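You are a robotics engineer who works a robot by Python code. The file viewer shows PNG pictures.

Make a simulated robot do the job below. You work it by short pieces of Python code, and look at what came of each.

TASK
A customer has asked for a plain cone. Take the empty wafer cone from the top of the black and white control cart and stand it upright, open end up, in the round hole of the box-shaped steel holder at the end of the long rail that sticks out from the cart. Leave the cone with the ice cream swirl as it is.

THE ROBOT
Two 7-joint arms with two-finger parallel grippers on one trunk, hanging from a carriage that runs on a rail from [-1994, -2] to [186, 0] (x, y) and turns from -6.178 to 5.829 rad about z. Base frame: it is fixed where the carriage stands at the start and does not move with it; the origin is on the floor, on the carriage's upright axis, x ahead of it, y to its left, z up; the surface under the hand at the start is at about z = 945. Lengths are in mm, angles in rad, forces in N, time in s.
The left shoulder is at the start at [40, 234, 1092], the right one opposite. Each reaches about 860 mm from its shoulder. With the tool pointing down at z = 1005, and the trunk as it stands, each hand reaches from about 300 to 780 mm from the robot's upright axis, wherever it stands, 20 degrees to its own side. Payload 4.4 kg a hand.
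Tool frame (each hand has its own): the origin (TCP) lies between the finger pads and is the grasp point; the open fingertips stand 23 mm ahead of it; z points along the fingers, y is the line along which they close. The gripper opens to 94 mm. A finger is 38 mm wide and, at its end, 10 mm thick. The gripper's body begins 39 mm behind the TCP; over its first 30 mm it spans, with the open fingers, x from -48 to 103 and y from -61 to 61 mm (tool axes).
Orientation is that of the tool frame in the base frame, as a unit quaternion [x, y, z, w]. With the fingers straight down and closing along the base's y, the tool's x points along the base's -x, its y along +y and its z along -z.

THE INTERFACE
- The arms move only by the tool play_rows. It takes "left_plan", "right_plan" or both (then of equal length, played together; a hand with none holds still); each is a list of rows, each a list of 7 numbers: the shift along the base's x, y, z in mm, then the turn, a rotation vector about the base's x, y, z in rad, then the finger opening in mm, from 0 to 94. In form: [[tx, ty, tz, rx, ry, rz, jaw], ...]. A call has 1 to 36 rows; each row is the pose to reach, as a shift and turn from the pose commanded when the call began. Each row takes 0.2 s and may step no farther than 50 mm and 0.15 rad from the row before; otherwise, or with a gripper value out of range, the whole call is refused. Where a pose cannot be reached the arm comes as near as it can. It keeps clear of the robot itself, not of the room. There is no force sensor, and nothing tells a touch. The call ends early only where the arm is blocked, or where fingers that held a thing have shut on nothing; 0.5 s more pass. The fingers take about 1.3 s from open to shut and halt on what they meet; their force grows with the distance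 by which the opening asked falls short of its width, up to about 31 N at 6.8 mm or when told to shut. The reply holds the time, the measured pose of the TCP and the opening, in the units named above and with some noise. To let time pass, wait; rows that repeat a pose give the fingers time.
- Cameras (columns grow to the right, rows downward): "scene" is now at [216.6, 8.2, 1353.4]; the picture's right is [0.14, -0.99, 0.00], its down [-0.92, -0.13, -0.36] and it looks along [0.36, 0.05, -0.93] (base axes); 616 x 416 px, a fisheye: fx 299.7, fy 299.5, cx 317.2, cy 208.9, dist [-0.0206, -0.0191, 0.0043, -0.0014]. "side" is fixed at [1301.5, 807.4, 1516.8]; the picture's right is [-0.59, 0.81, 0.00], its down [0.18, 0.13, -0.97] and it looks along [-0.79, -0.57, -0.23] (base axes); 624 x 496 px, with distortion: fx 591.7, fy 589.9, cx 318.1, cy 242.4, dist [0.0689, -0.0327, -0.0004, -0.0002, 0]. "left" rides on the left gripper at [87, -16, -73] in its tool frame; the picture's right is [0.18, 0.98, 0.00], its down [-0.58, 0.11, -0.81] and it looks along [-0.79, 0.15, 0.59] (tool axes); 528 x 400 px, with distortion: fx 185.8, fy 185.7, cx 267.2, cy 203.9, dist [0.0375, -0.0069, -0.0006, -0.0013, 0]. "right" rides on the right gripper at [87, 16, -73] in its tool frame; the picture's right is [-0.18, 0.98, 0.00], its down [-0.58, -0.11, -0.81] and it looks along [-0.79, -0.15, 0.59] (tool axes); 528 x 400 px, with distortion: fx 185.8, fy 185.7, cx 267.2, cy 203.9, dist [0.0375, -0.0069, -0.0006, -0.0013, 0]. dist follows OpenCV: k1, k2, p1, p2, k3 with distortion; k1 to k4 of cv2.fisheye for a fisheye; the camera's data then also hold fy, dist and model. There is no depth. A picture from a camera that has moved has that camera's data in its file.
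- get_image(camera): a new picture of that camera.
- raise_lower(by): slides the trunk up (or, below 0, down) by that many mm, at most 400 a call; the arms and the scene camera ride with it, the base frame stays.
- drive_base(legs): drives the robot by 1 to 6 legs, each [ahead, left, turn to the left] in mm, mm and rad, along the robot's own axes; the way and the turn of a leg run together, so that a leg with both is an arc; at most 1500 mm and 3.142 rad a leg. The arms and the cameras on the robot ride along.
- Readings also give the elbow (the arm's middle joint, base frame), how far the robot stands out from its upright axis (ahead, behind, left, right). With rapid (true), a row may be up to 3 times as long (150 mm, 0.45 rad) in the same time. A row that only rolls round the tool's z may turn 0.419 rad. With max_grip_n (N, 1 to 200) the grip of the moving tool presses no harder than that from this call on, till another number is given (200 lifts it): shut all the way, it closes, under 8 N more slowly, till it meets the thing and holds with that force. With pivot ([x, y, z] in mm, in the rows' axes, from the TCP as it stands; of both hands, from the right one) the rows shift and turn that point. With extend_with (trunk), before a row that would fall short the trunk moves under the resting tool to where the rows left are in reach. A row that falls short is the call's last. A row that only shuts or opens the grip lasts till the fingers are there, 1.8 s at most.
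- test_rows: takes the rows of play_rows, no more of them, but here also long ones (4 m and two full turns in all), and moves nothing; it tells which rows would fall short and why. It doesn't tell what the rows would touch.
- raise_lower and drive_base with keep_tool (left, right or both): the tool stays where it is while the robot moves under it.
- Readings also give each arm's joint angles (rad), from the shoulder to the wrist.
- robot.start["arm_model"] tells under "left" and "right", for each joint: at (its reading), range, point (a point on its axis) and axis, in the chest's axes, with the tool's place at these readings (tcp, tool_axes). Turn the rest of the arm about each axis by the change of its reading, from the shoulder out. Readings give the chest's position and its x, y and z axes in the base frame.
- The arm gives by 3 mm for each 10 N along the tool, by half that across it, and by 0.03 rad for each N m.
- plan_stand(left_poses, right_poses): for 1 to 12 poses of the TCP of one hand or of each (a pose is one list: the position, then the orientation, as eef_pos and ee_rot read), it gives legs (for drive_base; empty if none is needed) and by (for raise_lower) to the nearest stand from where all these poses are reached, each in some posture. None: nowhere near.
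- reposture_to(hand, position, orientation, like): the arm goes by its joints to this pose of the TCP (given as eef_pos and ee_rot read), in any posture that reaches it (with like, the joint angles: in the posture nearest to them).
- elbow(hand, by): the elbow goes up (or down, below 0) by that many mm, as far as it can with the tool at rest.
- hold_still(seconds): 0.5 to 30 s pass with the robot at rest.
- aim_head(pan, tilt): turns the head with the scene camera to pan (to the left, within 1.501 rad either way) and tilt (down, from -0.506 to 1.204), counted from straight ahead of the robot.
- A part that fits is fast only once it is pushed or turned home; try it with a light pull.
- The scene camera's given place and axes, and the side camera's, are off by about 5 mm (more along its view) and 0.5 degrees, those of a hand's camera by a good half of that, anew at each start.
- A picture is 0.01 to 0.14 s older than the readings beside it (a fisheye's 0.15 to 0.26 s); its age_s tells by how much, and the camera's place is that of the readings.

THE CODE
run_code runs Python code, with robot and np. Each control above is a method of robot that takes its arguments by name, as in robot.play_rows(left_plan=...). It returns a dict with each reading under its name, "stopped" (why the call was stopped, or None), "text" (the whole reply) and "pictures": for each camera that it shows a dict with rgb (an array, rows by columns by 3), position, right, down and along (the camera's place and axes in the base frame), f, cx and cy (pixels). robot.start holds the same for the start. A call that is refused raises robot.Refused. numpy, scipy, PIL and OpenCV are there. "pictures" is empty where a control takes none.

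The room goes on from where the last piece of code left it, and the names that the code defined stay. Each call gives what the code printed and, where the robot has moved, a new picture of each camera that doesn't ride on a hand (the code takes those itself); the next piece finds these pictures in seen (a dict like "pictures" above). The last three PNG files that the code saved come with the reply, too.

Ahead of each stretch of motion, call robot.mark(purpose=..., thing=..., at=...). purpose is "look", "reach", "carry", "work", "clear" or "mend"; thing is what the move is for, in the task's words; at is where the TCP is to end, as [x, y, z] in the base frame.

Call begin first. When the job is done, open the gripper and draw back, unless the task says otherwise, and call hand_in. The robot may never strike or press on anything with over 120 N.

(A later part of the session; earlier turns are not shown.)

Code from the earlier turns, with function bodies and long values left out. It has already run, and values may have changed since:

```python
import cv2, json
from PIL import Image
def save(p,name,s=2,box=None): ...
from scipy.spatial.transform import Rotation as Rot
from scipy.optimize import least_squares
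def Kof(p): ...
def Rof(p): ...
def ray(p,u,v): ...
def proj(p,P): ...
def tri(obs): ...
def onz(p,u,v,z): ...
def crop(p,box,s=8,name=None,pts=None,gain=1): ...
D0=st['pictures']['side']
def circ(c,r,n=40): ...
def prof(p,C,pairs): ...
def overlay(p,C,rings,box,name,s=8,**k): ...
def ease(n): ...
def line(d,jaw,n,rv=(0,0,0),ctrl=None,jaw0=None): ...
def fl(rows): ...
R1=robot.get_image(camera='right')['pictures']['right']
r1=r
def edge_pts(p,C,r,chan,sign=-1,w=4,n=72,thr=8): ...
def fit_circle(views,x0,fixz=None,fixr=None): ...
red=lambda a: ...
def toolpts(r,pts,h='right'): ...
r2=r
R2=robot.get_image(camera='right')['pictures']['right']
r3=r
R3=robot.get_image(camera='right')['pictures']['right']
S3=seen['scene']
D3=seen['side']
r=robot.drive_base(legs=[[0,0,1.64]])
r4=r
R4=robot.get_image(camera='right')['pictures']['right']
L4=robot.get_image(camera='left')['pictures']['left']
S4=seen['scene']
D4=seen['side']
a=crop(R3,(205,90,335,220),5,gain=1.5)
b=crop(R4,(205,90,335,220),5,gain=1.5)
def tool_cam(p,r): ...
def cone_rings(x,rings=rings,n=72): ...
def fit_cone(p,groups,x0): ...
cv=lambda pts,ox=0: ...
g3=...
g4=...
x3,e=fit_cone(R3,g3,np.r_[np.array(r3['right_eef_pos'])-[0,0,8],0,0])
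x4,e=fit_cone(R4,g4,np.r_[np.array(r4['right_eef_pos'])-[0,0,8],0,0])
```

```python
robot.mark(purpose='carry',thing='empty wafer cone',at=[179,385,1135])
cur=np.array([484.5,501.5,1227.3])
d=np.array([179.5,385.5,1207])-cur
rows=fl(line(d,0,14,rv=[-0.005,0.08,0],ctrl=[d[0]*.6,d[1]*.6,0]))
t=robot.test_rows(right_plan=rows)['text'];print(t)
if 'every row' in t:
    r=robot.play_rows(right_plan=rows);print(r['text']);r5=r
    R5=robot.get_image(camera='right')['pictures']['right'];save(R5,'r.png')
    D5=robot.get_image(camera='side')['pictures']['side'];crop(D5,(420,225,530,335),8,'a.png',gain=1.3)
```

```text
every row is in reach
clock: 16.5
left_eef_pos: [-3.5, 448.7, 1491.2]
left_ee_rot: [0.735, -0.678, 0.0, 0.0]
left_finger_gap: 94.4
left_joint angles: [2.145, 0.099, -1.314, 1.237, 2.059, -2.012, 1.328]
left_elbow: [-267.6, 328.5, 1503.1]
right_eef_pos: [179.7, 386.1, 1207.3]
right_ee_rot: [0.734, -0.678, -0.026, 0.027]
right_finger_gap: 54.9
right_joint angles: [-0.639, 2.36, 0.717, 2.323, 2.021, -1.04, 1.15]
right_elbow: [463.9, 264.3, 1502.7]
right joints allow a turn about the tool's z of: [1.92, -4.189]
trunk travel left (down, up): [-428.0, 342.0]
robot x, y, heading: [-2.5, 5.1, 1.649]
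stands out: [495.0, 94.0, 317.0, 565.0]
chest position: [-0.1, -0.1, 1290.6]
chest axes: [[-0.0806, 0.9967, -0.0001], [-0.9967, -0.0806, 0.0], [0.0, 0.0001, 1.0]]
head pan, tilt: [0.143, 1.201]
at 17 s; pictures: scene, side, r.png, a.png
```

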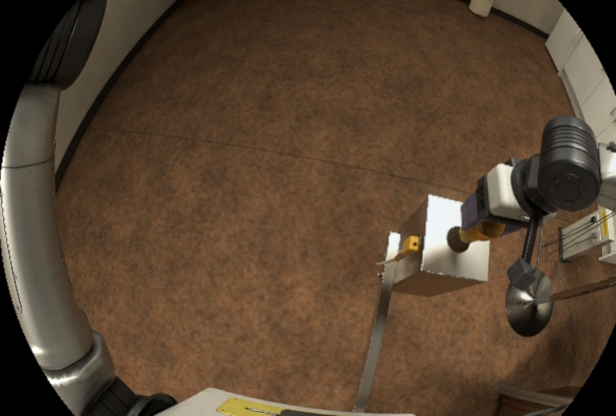

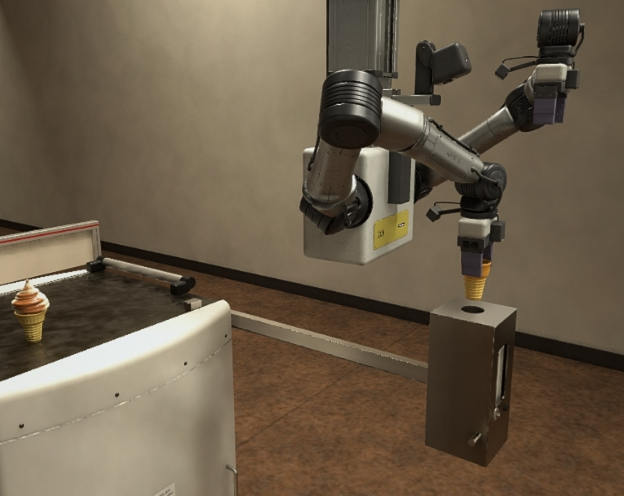

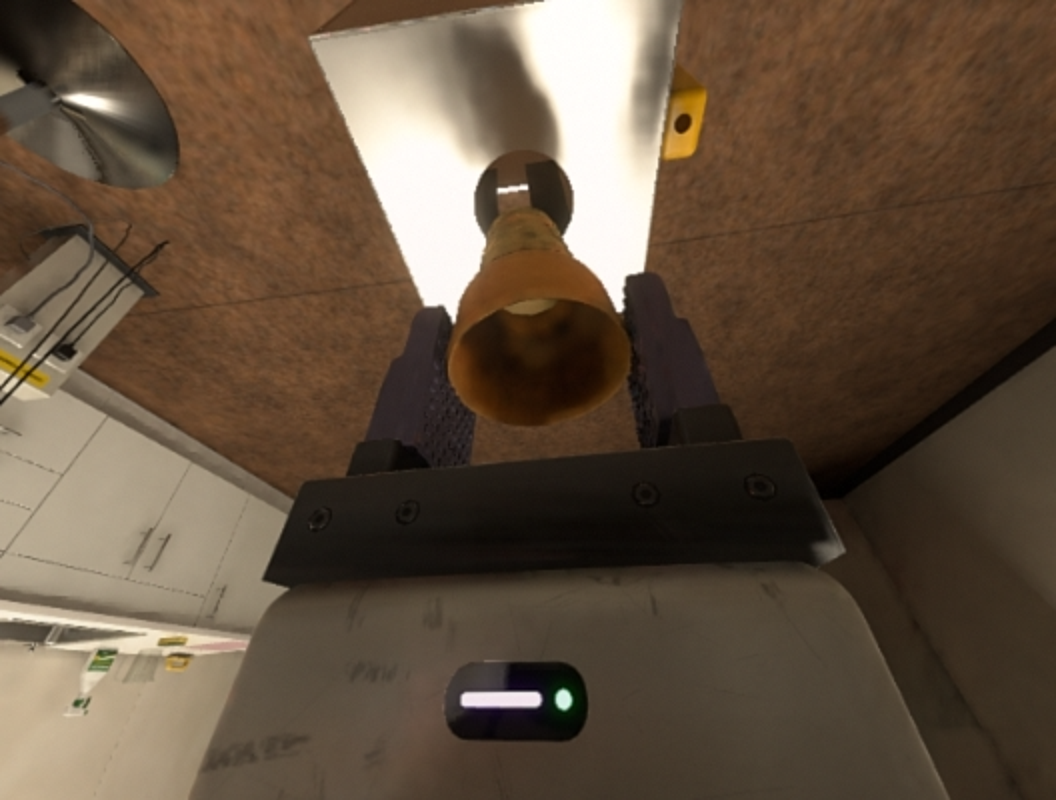

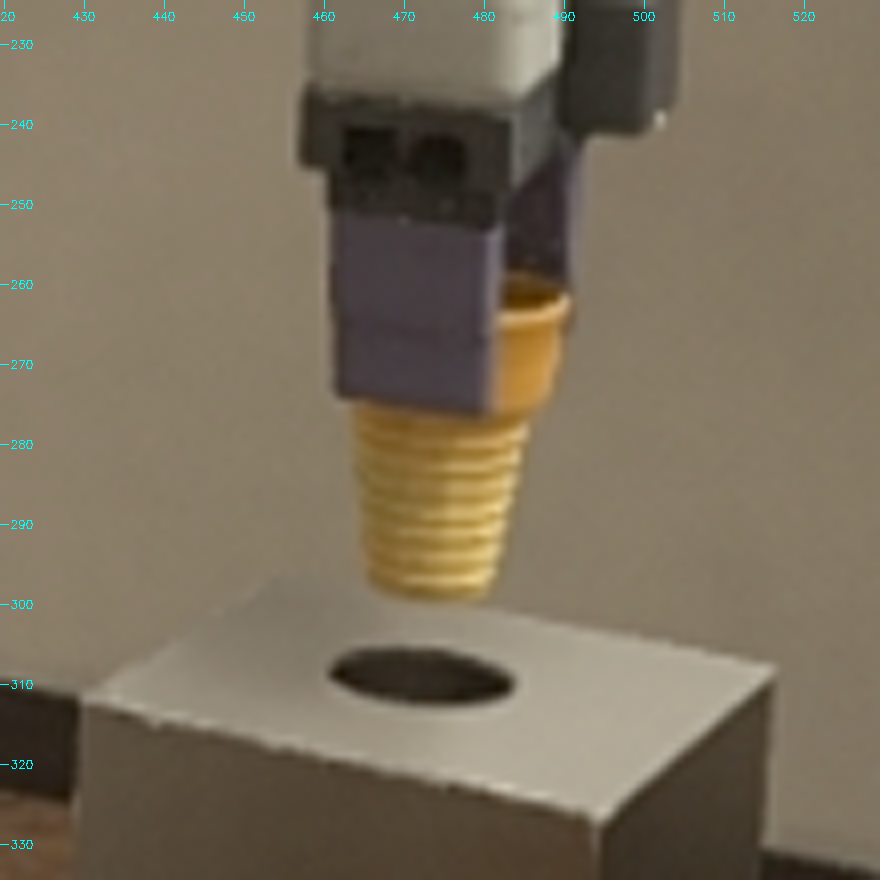

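```python
S5=seen['scene']
gray=lambda a:a.mean(2)
h0=onz(R5,262,99,1098);print(h0)
eh=edge_pts(R5,h0,22.5,gray,sign=1,w=4,thr=8)
eh=eh[eh[:,1]<112]
for z in (1092,1095,1098,1101,1104):
    ed=edge_pts(D5,onz(D5,472.3,309,z),23,gray,sign=1,w=2)
    es=edge_pts(S4,onz(S4,457.3,238.3,z),23,gray,sign=1,w=2)
    print(z,fit_circle([(R5,eh)],[*h0,23],fixz=z),fit_circle([(D5,ed)],[*h0,23],fixz=z)[0],fit_circle([(S4,es)],[*h0,23],fixz=z)[0], onz(R5,155,18.7,z),onz(R5,340,1,z),onz(R5,325,120,z),onz(R5,206,140,z))
x5,e=fit_cone(R5,g4,np.r_[np.array(r5['right_eef_pos'])-[0,0,8],0,0]);print(x5[:3],np.degrees(x5[3:]),e,[g.mean(0) for g in cone_rings(x5)])
crop(R5,(205,60,335,220),6,'a.png',np.vstack([eh,proj(R5,np.vstack(cone_rings(x5)))]),gain=1.5)
prof(D5,np.array([179,385,1100.]),[((460.6,308.2),(484,309.9)),((465.2,296.3),(481.3,297.3)),((464.3,287),(483.5,288)),((463.6,277),(485.6,278)),((462,273.5),(488,274.5)),((461,270.5),(489.2,271.5)),((460,260),(490.8,261.7))])
crop(D5,(450,250,500,320),14,'b.png',gain=1.2)
for uv in [(427,194),(489,208.5),(486.3,280.5),(420.3,270)]: print(onz(S4,*uv,1098))
```

```text
[ 175.88  377.61 1098.  ]
1092 (array([ 176.76,  384.61, 1098.  ,   24.27]), np.float64(0.1384355724388077)) [ 145.89  369.98 1098.     23.39] [ 182.63  390.54 1097.9    23.51] [ 242.61  319.11 1092.  ] [ 113.88  325.25 1092.  ] [ 111.4  411.  1092. ] [ 243.79  414.75 1092.  ]
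1095 (array([ 176.75,  383.2 , 1098.  ,   23.88]), np.float64(0.13623069606425872)) [ 154.02  373.02 1101.44   23.28] [ 181.27  389.4  1097.96   23.35] [ 241.56  318.75 1095.  ] [ 114.87  324.79 1095.  ] [ 112.43  409.18 1095.  ] [ 242.72  412.87 1095.  ]
1098 (array([ 176.74,  381.79, 1098.  ,   23.49]), np.float64(0.13402585556435345)) [ 162.18  376.15 1097.45   23.07] [ 179.91  388.26 1098.     23.2 ] [ 240.5   318.38 1098.  ] [ 115.86  324.33 1098.  ] [ 113.47  407.35 1098.  ] [ 241.64  410.98 1098.  ]
1101 (array([ 176.73,  380.39, 1098.  ,   23.11]), np.float64(0.13182100791671308)) [ 170.39  379.22 1098.     22.93] [ 178.57  387.13 1098.     23.04] [ 239.44  318.02 1101.  ] [ 116.86  323.87 1101.  ] [ 114.5   405.52 1101.  ] [ 240.56  409.1  1101.  ]
1104 (array([ 176.72,  378.98, 1098.  ,   22.72]), np.float64(0.12961624758436996)) [ 178.53  382.35 1098.     22.73] [ 177.21  385.98 1098.     22.9 ] [ 238.38  317.66 1104.  ] [ 117.85  323.41 1104.  ] [ 115.53  403.7  1104.  ] [ 239.49  407.21 1104.  ]
[ 178.05  381.19 1201.36] [1.23 0.05] 0.8245143056618222 [array([ 178.05,  381.19, 1201.36]), array([ 178.04,  381.66, 1179.36]), array([ 178.  ,  382.79, 1126.37])]
[[25.2, 1104.2], [-20.9, 1105.0]] dia 46.1
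[[17.4, 1130.7], [-14.1, 1131.4]] dia 31.6
[[20.3, 1150.4], [-17.2, 1151.5]] dia 37.5
[[22.7, 1171.6], [-20.0, 1172.9]] dia 42.7
[[26.3, 1178.7], [-24.1, 1180.6]] dia 50.4
[[28.6, 1184.9], [-26.0, 1187.0]] dia 54.6
[[31.7, 1206.9], [-27.8, 1207.6]] dia 59.5
[ 115.53  457.67 1098.  ]
[ 245.18  459.5  1098.  ]
[ 245.72  324.01 1098.  ]
[ 118.21  322.32 1098.  ]
at 17 s; pictures: a.png, b.png
```

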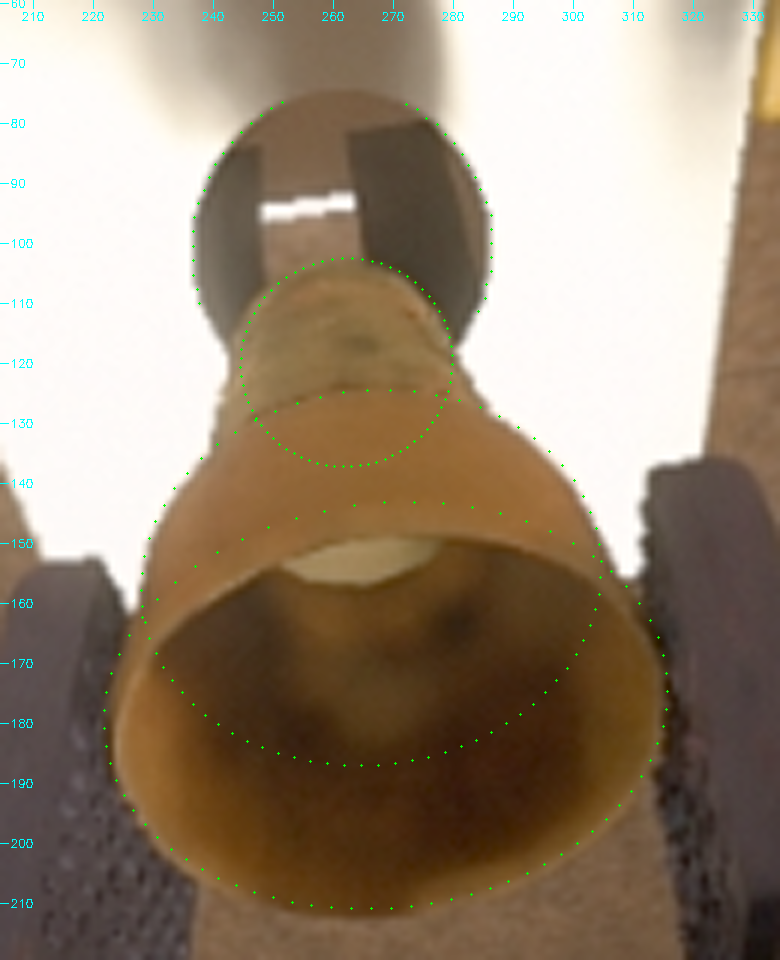

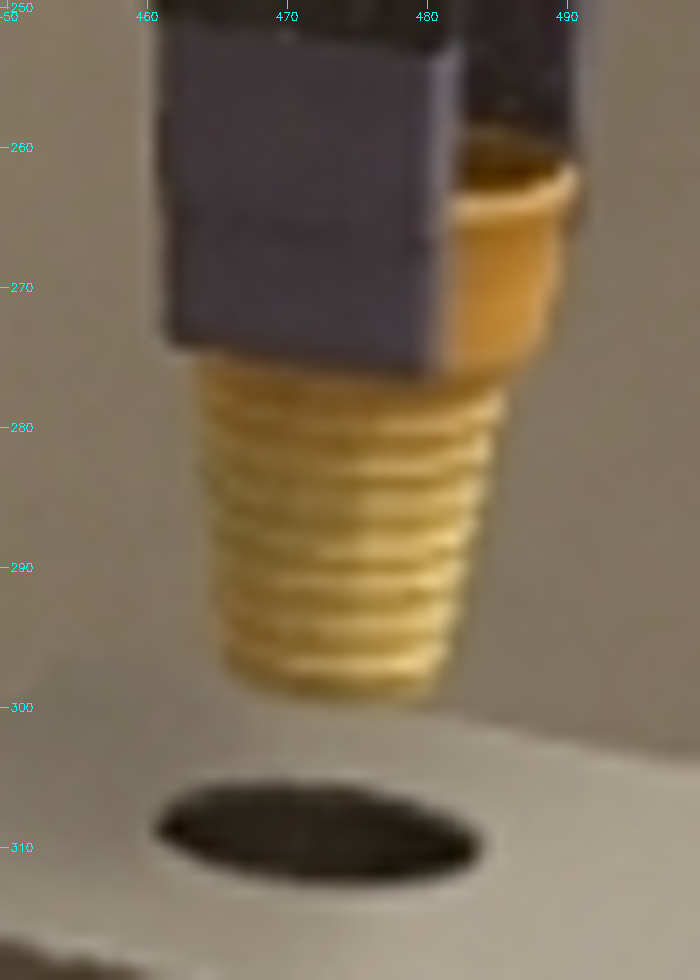

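```python
robot.mark(purpose='carry',thing='empty wafer cone',at=[178.4,385.3,1137])
d=np.array([-1.3,-0.8,-70.5])
r=robot.play_rows(right_plan=fl(line(d,0,8,ctrl=[-1.3,-.8,-42])));print(r['text']);r6=r
R6=robot.get_image(camera='right')['pictures']['right'];save(R6,'r.png')
D6=robot.get_image(camera='side')['pictures']['side'];crop(D6,(440,265,510,330),13,'a.png',gain=1.3)
a=crop(R5,(205,90,335,220),5,gain=1.5);b=crop(R6,(205,90,335,220),5,gain=1.5);Image.fromarray(np.hstack([a,b])).save('b.png')
```

```text
clock: 18.4
left_eef_pos: [-3.5, 448.8, 1491.3]
left_ee_rot: [0.735, -0.678, 0.0, 0.0]
left_finger_gap: 94.4
left_joint angles: [2.145, 0.099, -1.314, 1.237, 2.059, -2.012, 1.328]
left_elbow: [-267.6, 328.5, 1503.1]
right_eef_pos: [178.9, 384.3, 1136.4]
right_ee_rot: [0.734, -0.678, -0.026, 0.028]
right_finger_gap: 54.9
right_joint angles: [-0.773, 2.414, 0.627, 2.354, 1.815, -0.878, 1.264]
right_elbow: [446.3, 298.7, 1483.5]
right joints allow a turn about the tool's z of: [1.745, -4.189]
trunk travel left (down, up): [-428.0, 342.0]
robot x, y, heading: [-2.5, 5.1, 1.649]
stands out: [496.0, 94.0, 317.0, 551.0]
chest position: [-0.1, 0.0, 1290.6]
chest axes: [[-0.0806, 0.9967, 0.0], [-0.9967, -0.0806, 0.0], [0.0, 0.0, 1.0]]
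head pan, tilt: [0.143, 1.201]
at 18 s; pictures: scene, side, r.png, a.png, b.png
```

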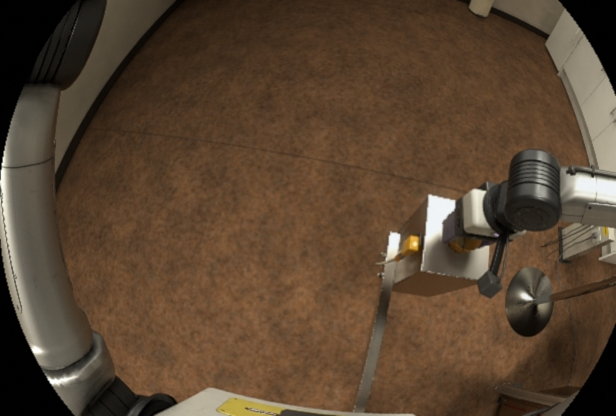

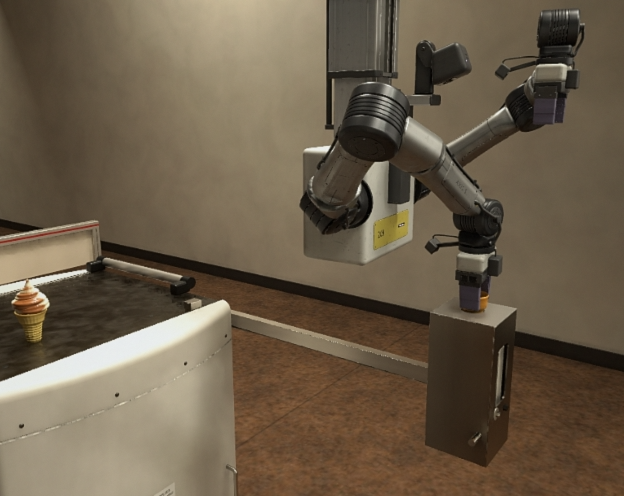

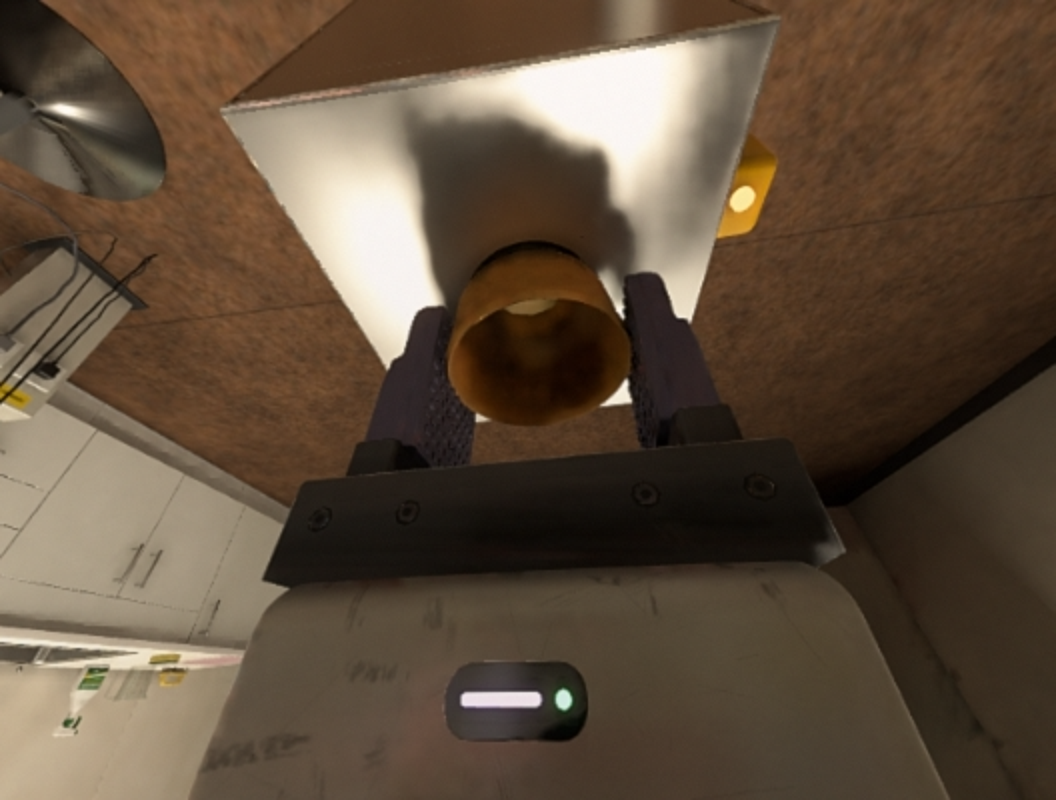

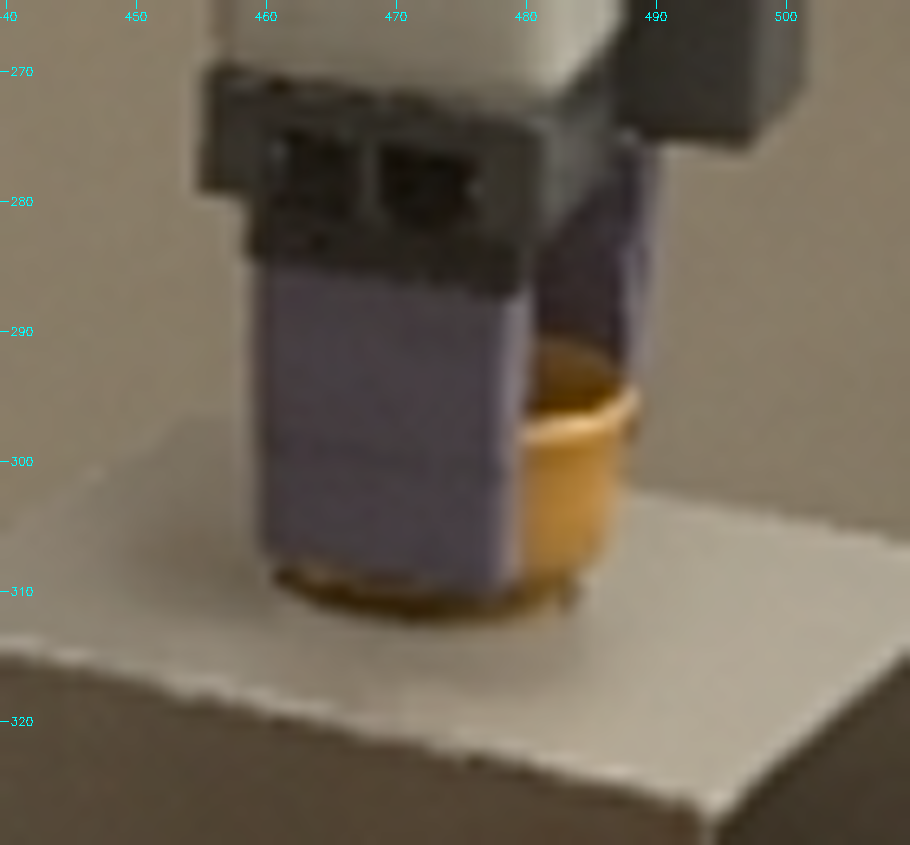

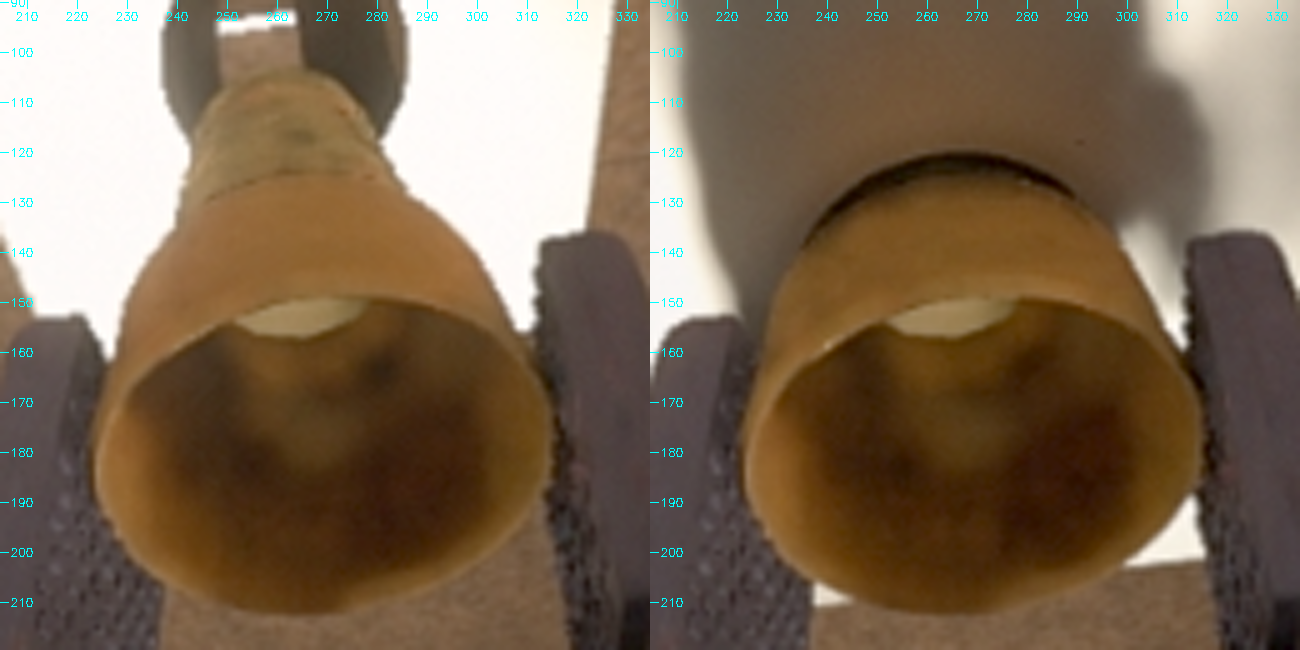

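```python
up=fl(line([40,0,115],94,8,ctrl=[2,0,75],jaw0=80))
t=robot.test_rows(right_plan=up)['text'];print(t)
robot.mark(purpose='carry',thing='empty wafer cone',at=[178.6,383.8,1134])
r=robot.play_rows(right_plan=fl([[0,-.8,-1.5,0,0,0,0],[0,-1,-2.5,0,0,0,0]]));print(r['right_eef_pos'],r['right_finger_gap'],r['stopped'])
if r['stopped'] is None and 'every row' in t:
    robot.mark(purpose='clear',thing='empty wafer cone',at=[219,384,1249])
    r=robot.play_rows(right_plan=[[0,0,0,0,0,0,80]]+up);print(r['text']);r7=r
R7=robot.get_image(camera='right')['pictures']['right'];save(R7,'r.png')
D7=robot.get_image(camera='side')['pictures']['side'];crop(D7,(440,265,510,330),13,'a.png',gain=1.3)
```

```text
every row is in reach
[178.8, 385.4, 1134.0] 54.9 None
clock: 22.0
left_eef_pos: [-3.6, 448.8, 1491.3]
left_ee_rot: [0.735, -0.678, 0.0, 0.0]
left_finger_gap: 94.4
left_joint angles: [2.145, 0.098, -1.314, 1.236, 2.059, -2.012, 1.328]
left_elbow: [-270.3, 333.9, 1500.1]
right_eef_pos: [217.3, 383.2, 1248.4]
right_ee_rot: [0.734, -0.678, -0.027, 0.028]
right_finger_gap: 92.2
right_joint angles: [-0.499, 2.236, 0.691, 2.297, 2.107, -1.192, 1.019]
right_elbow: [503.9, 220.4, 1495.1]
right joints allow a turn about the tool's z of: [2.269, -4.189]
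trunk travel left (down, up): [-428.0, 342.0]
robot x, y, heading: [-2.5, 5.1, 1.649]
stands out: [496.0, 94.0, 317.0, 596.0]
chest position: [0.6, 0.6, 1291.6]
chest axes: [[-0.0806, 0.9967, 0.0], [-0.9967, -0.0806, 0.0], [0.0, 0.0, 1.0]]
head pan, tilt: [0.143, 1.201]
at 22 s; pictures: scene, side, r.png, a.png
```

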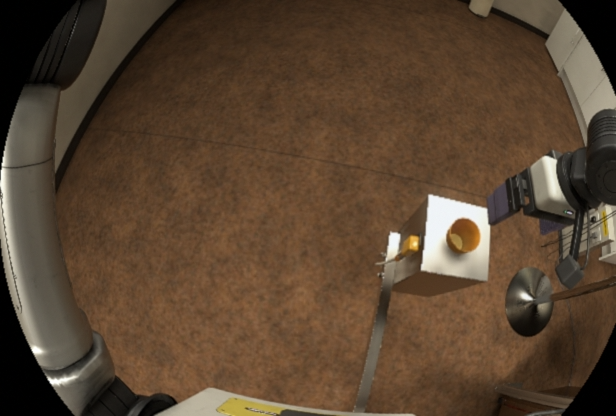

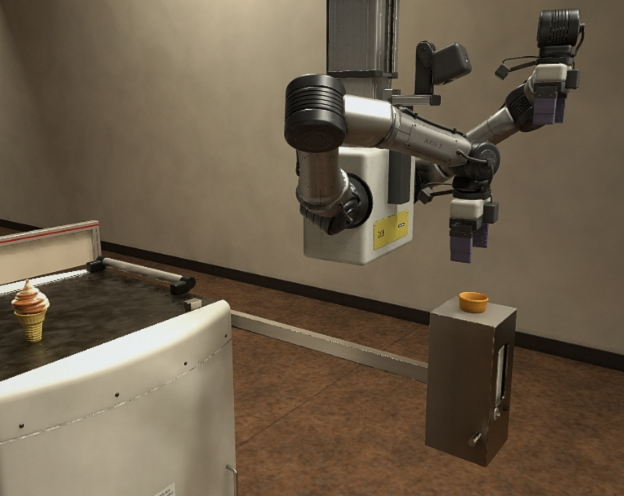

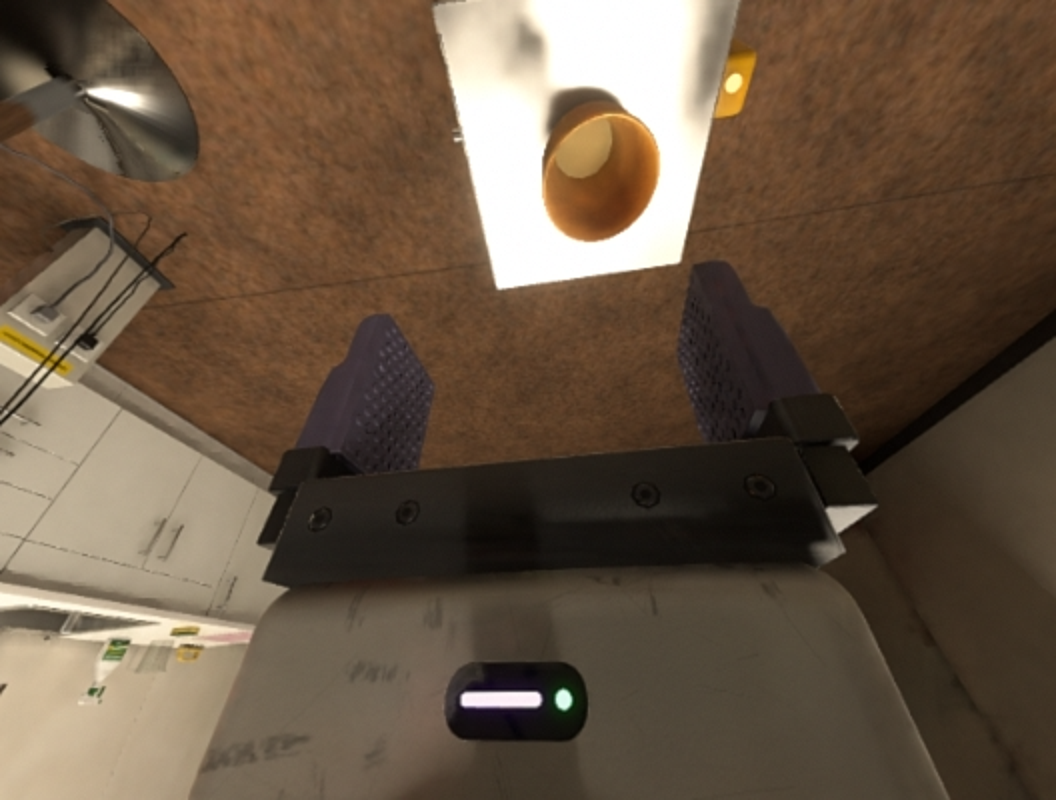

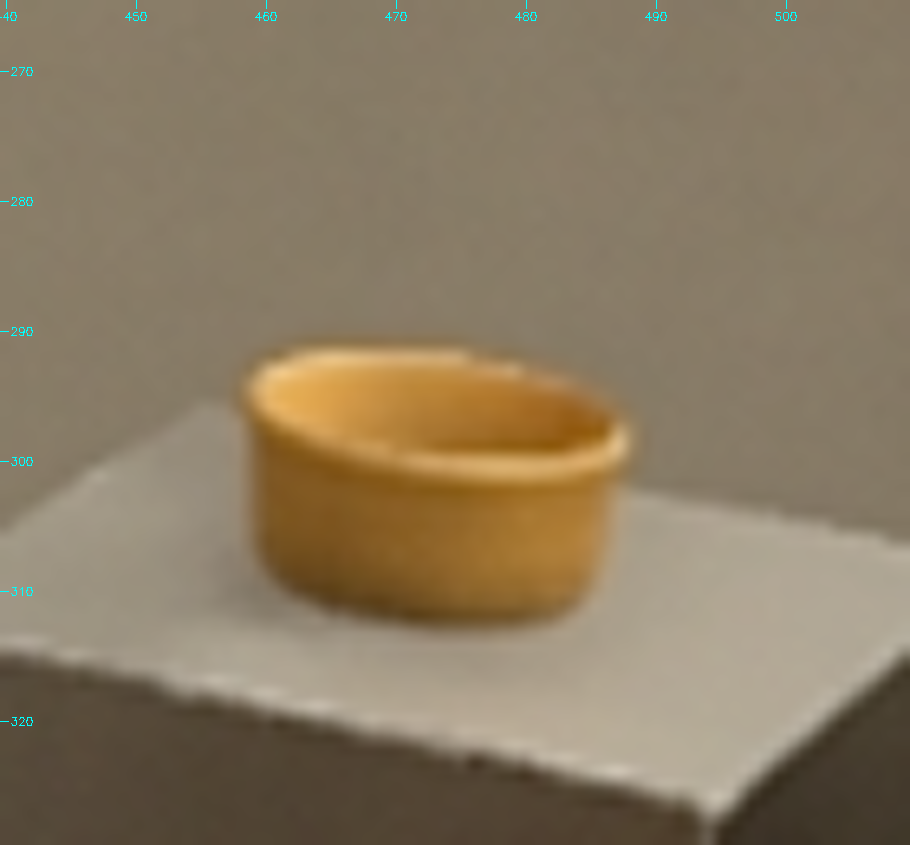

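```python
D8=robot.get_image(camera='side')['pictures']['side'];R8=robot.get_image(camera='right')['pictures']['right'];S8=robot.get_image(camera='scene')['pictures']['scene']
c=onz(D8,473.2,296.4,1132)
a=crop(D8,(450,280,500,320),12,pts=proj(D8,circ(c,28.3)),gain=1.3);b=crop(D7,(450,280,500,320),12,gain=1.3)
Image.fromarray(np.hstack([a,b])).save('a.png')
g=[(x/13+440-.5,y/13+265-.5) for x,y in [(253,388),(285,364),(340,357),(420,358),(500,370),(570,395),(622,438),(585,462),(510,467),(420,461),(330,440),(275,413)]]
def f(y):
    P=proj(D8,c+[0,y[0]-1,y[1]-1]+Rot.from_rotvec([(y[2]-1)*.02,(y[3]-1)*.02,0]).apply(circ([0,0,0],27+y[4],720))).astype(np.float32)
    return [cv2.pointPolygonTest(P.reshape(-1,1,2),(float(u),float(v)),True) for u,v in g]
s=least_squares(f,np.ones(5),diff_step=.05);print('tilt deg',np.degrees((s.x[2:4]-1)*.02),np.std(s.fun))
Image.fromarray(np.hstack([crop(D0,(0,270,60,350),7),crop(D8,(0,270,60,350),7)])).save('b.png')
crop(S8,(400,185,505,300),7,'c.png')
```

```text
tilt deg [-2.54 -2.22] 0.07653066850597187
at 22 s; pictures: a.png, b.png, c.png
```

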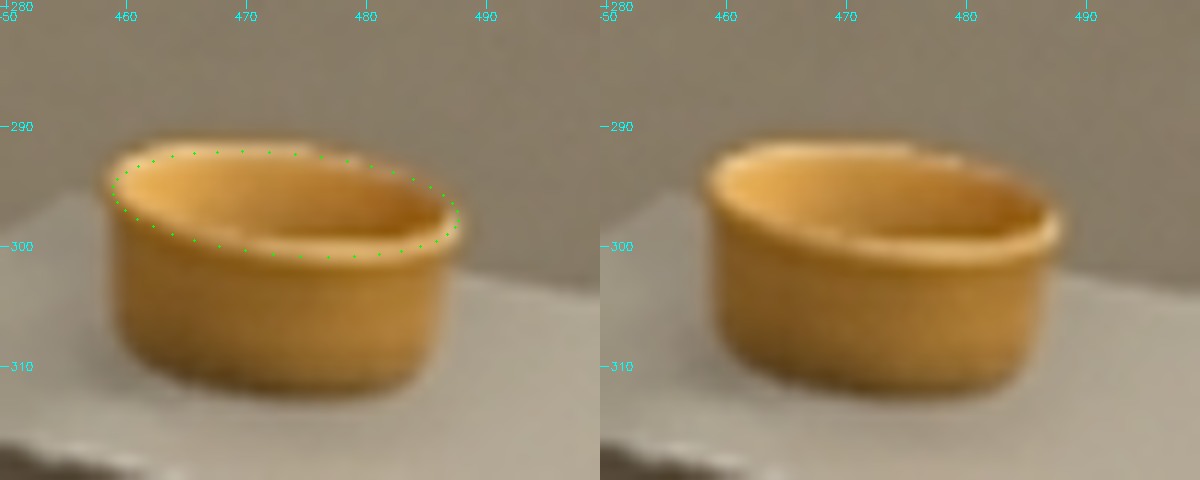

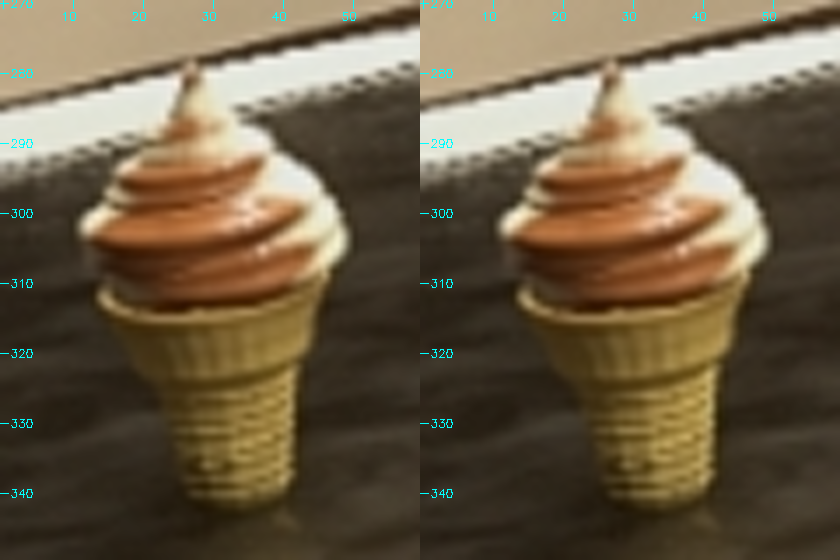

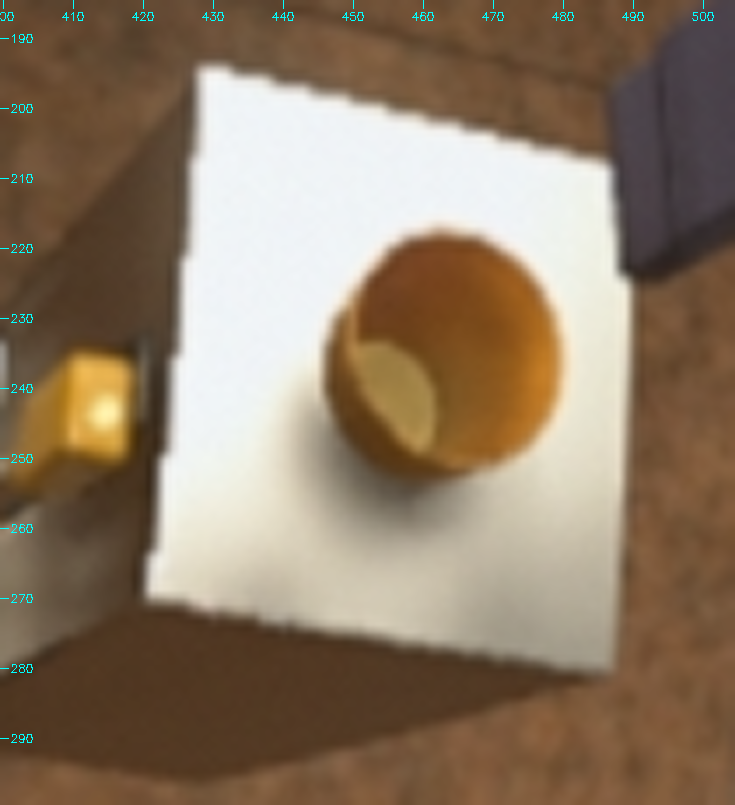

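Request:
hand_in()

```text
Handed in.
```

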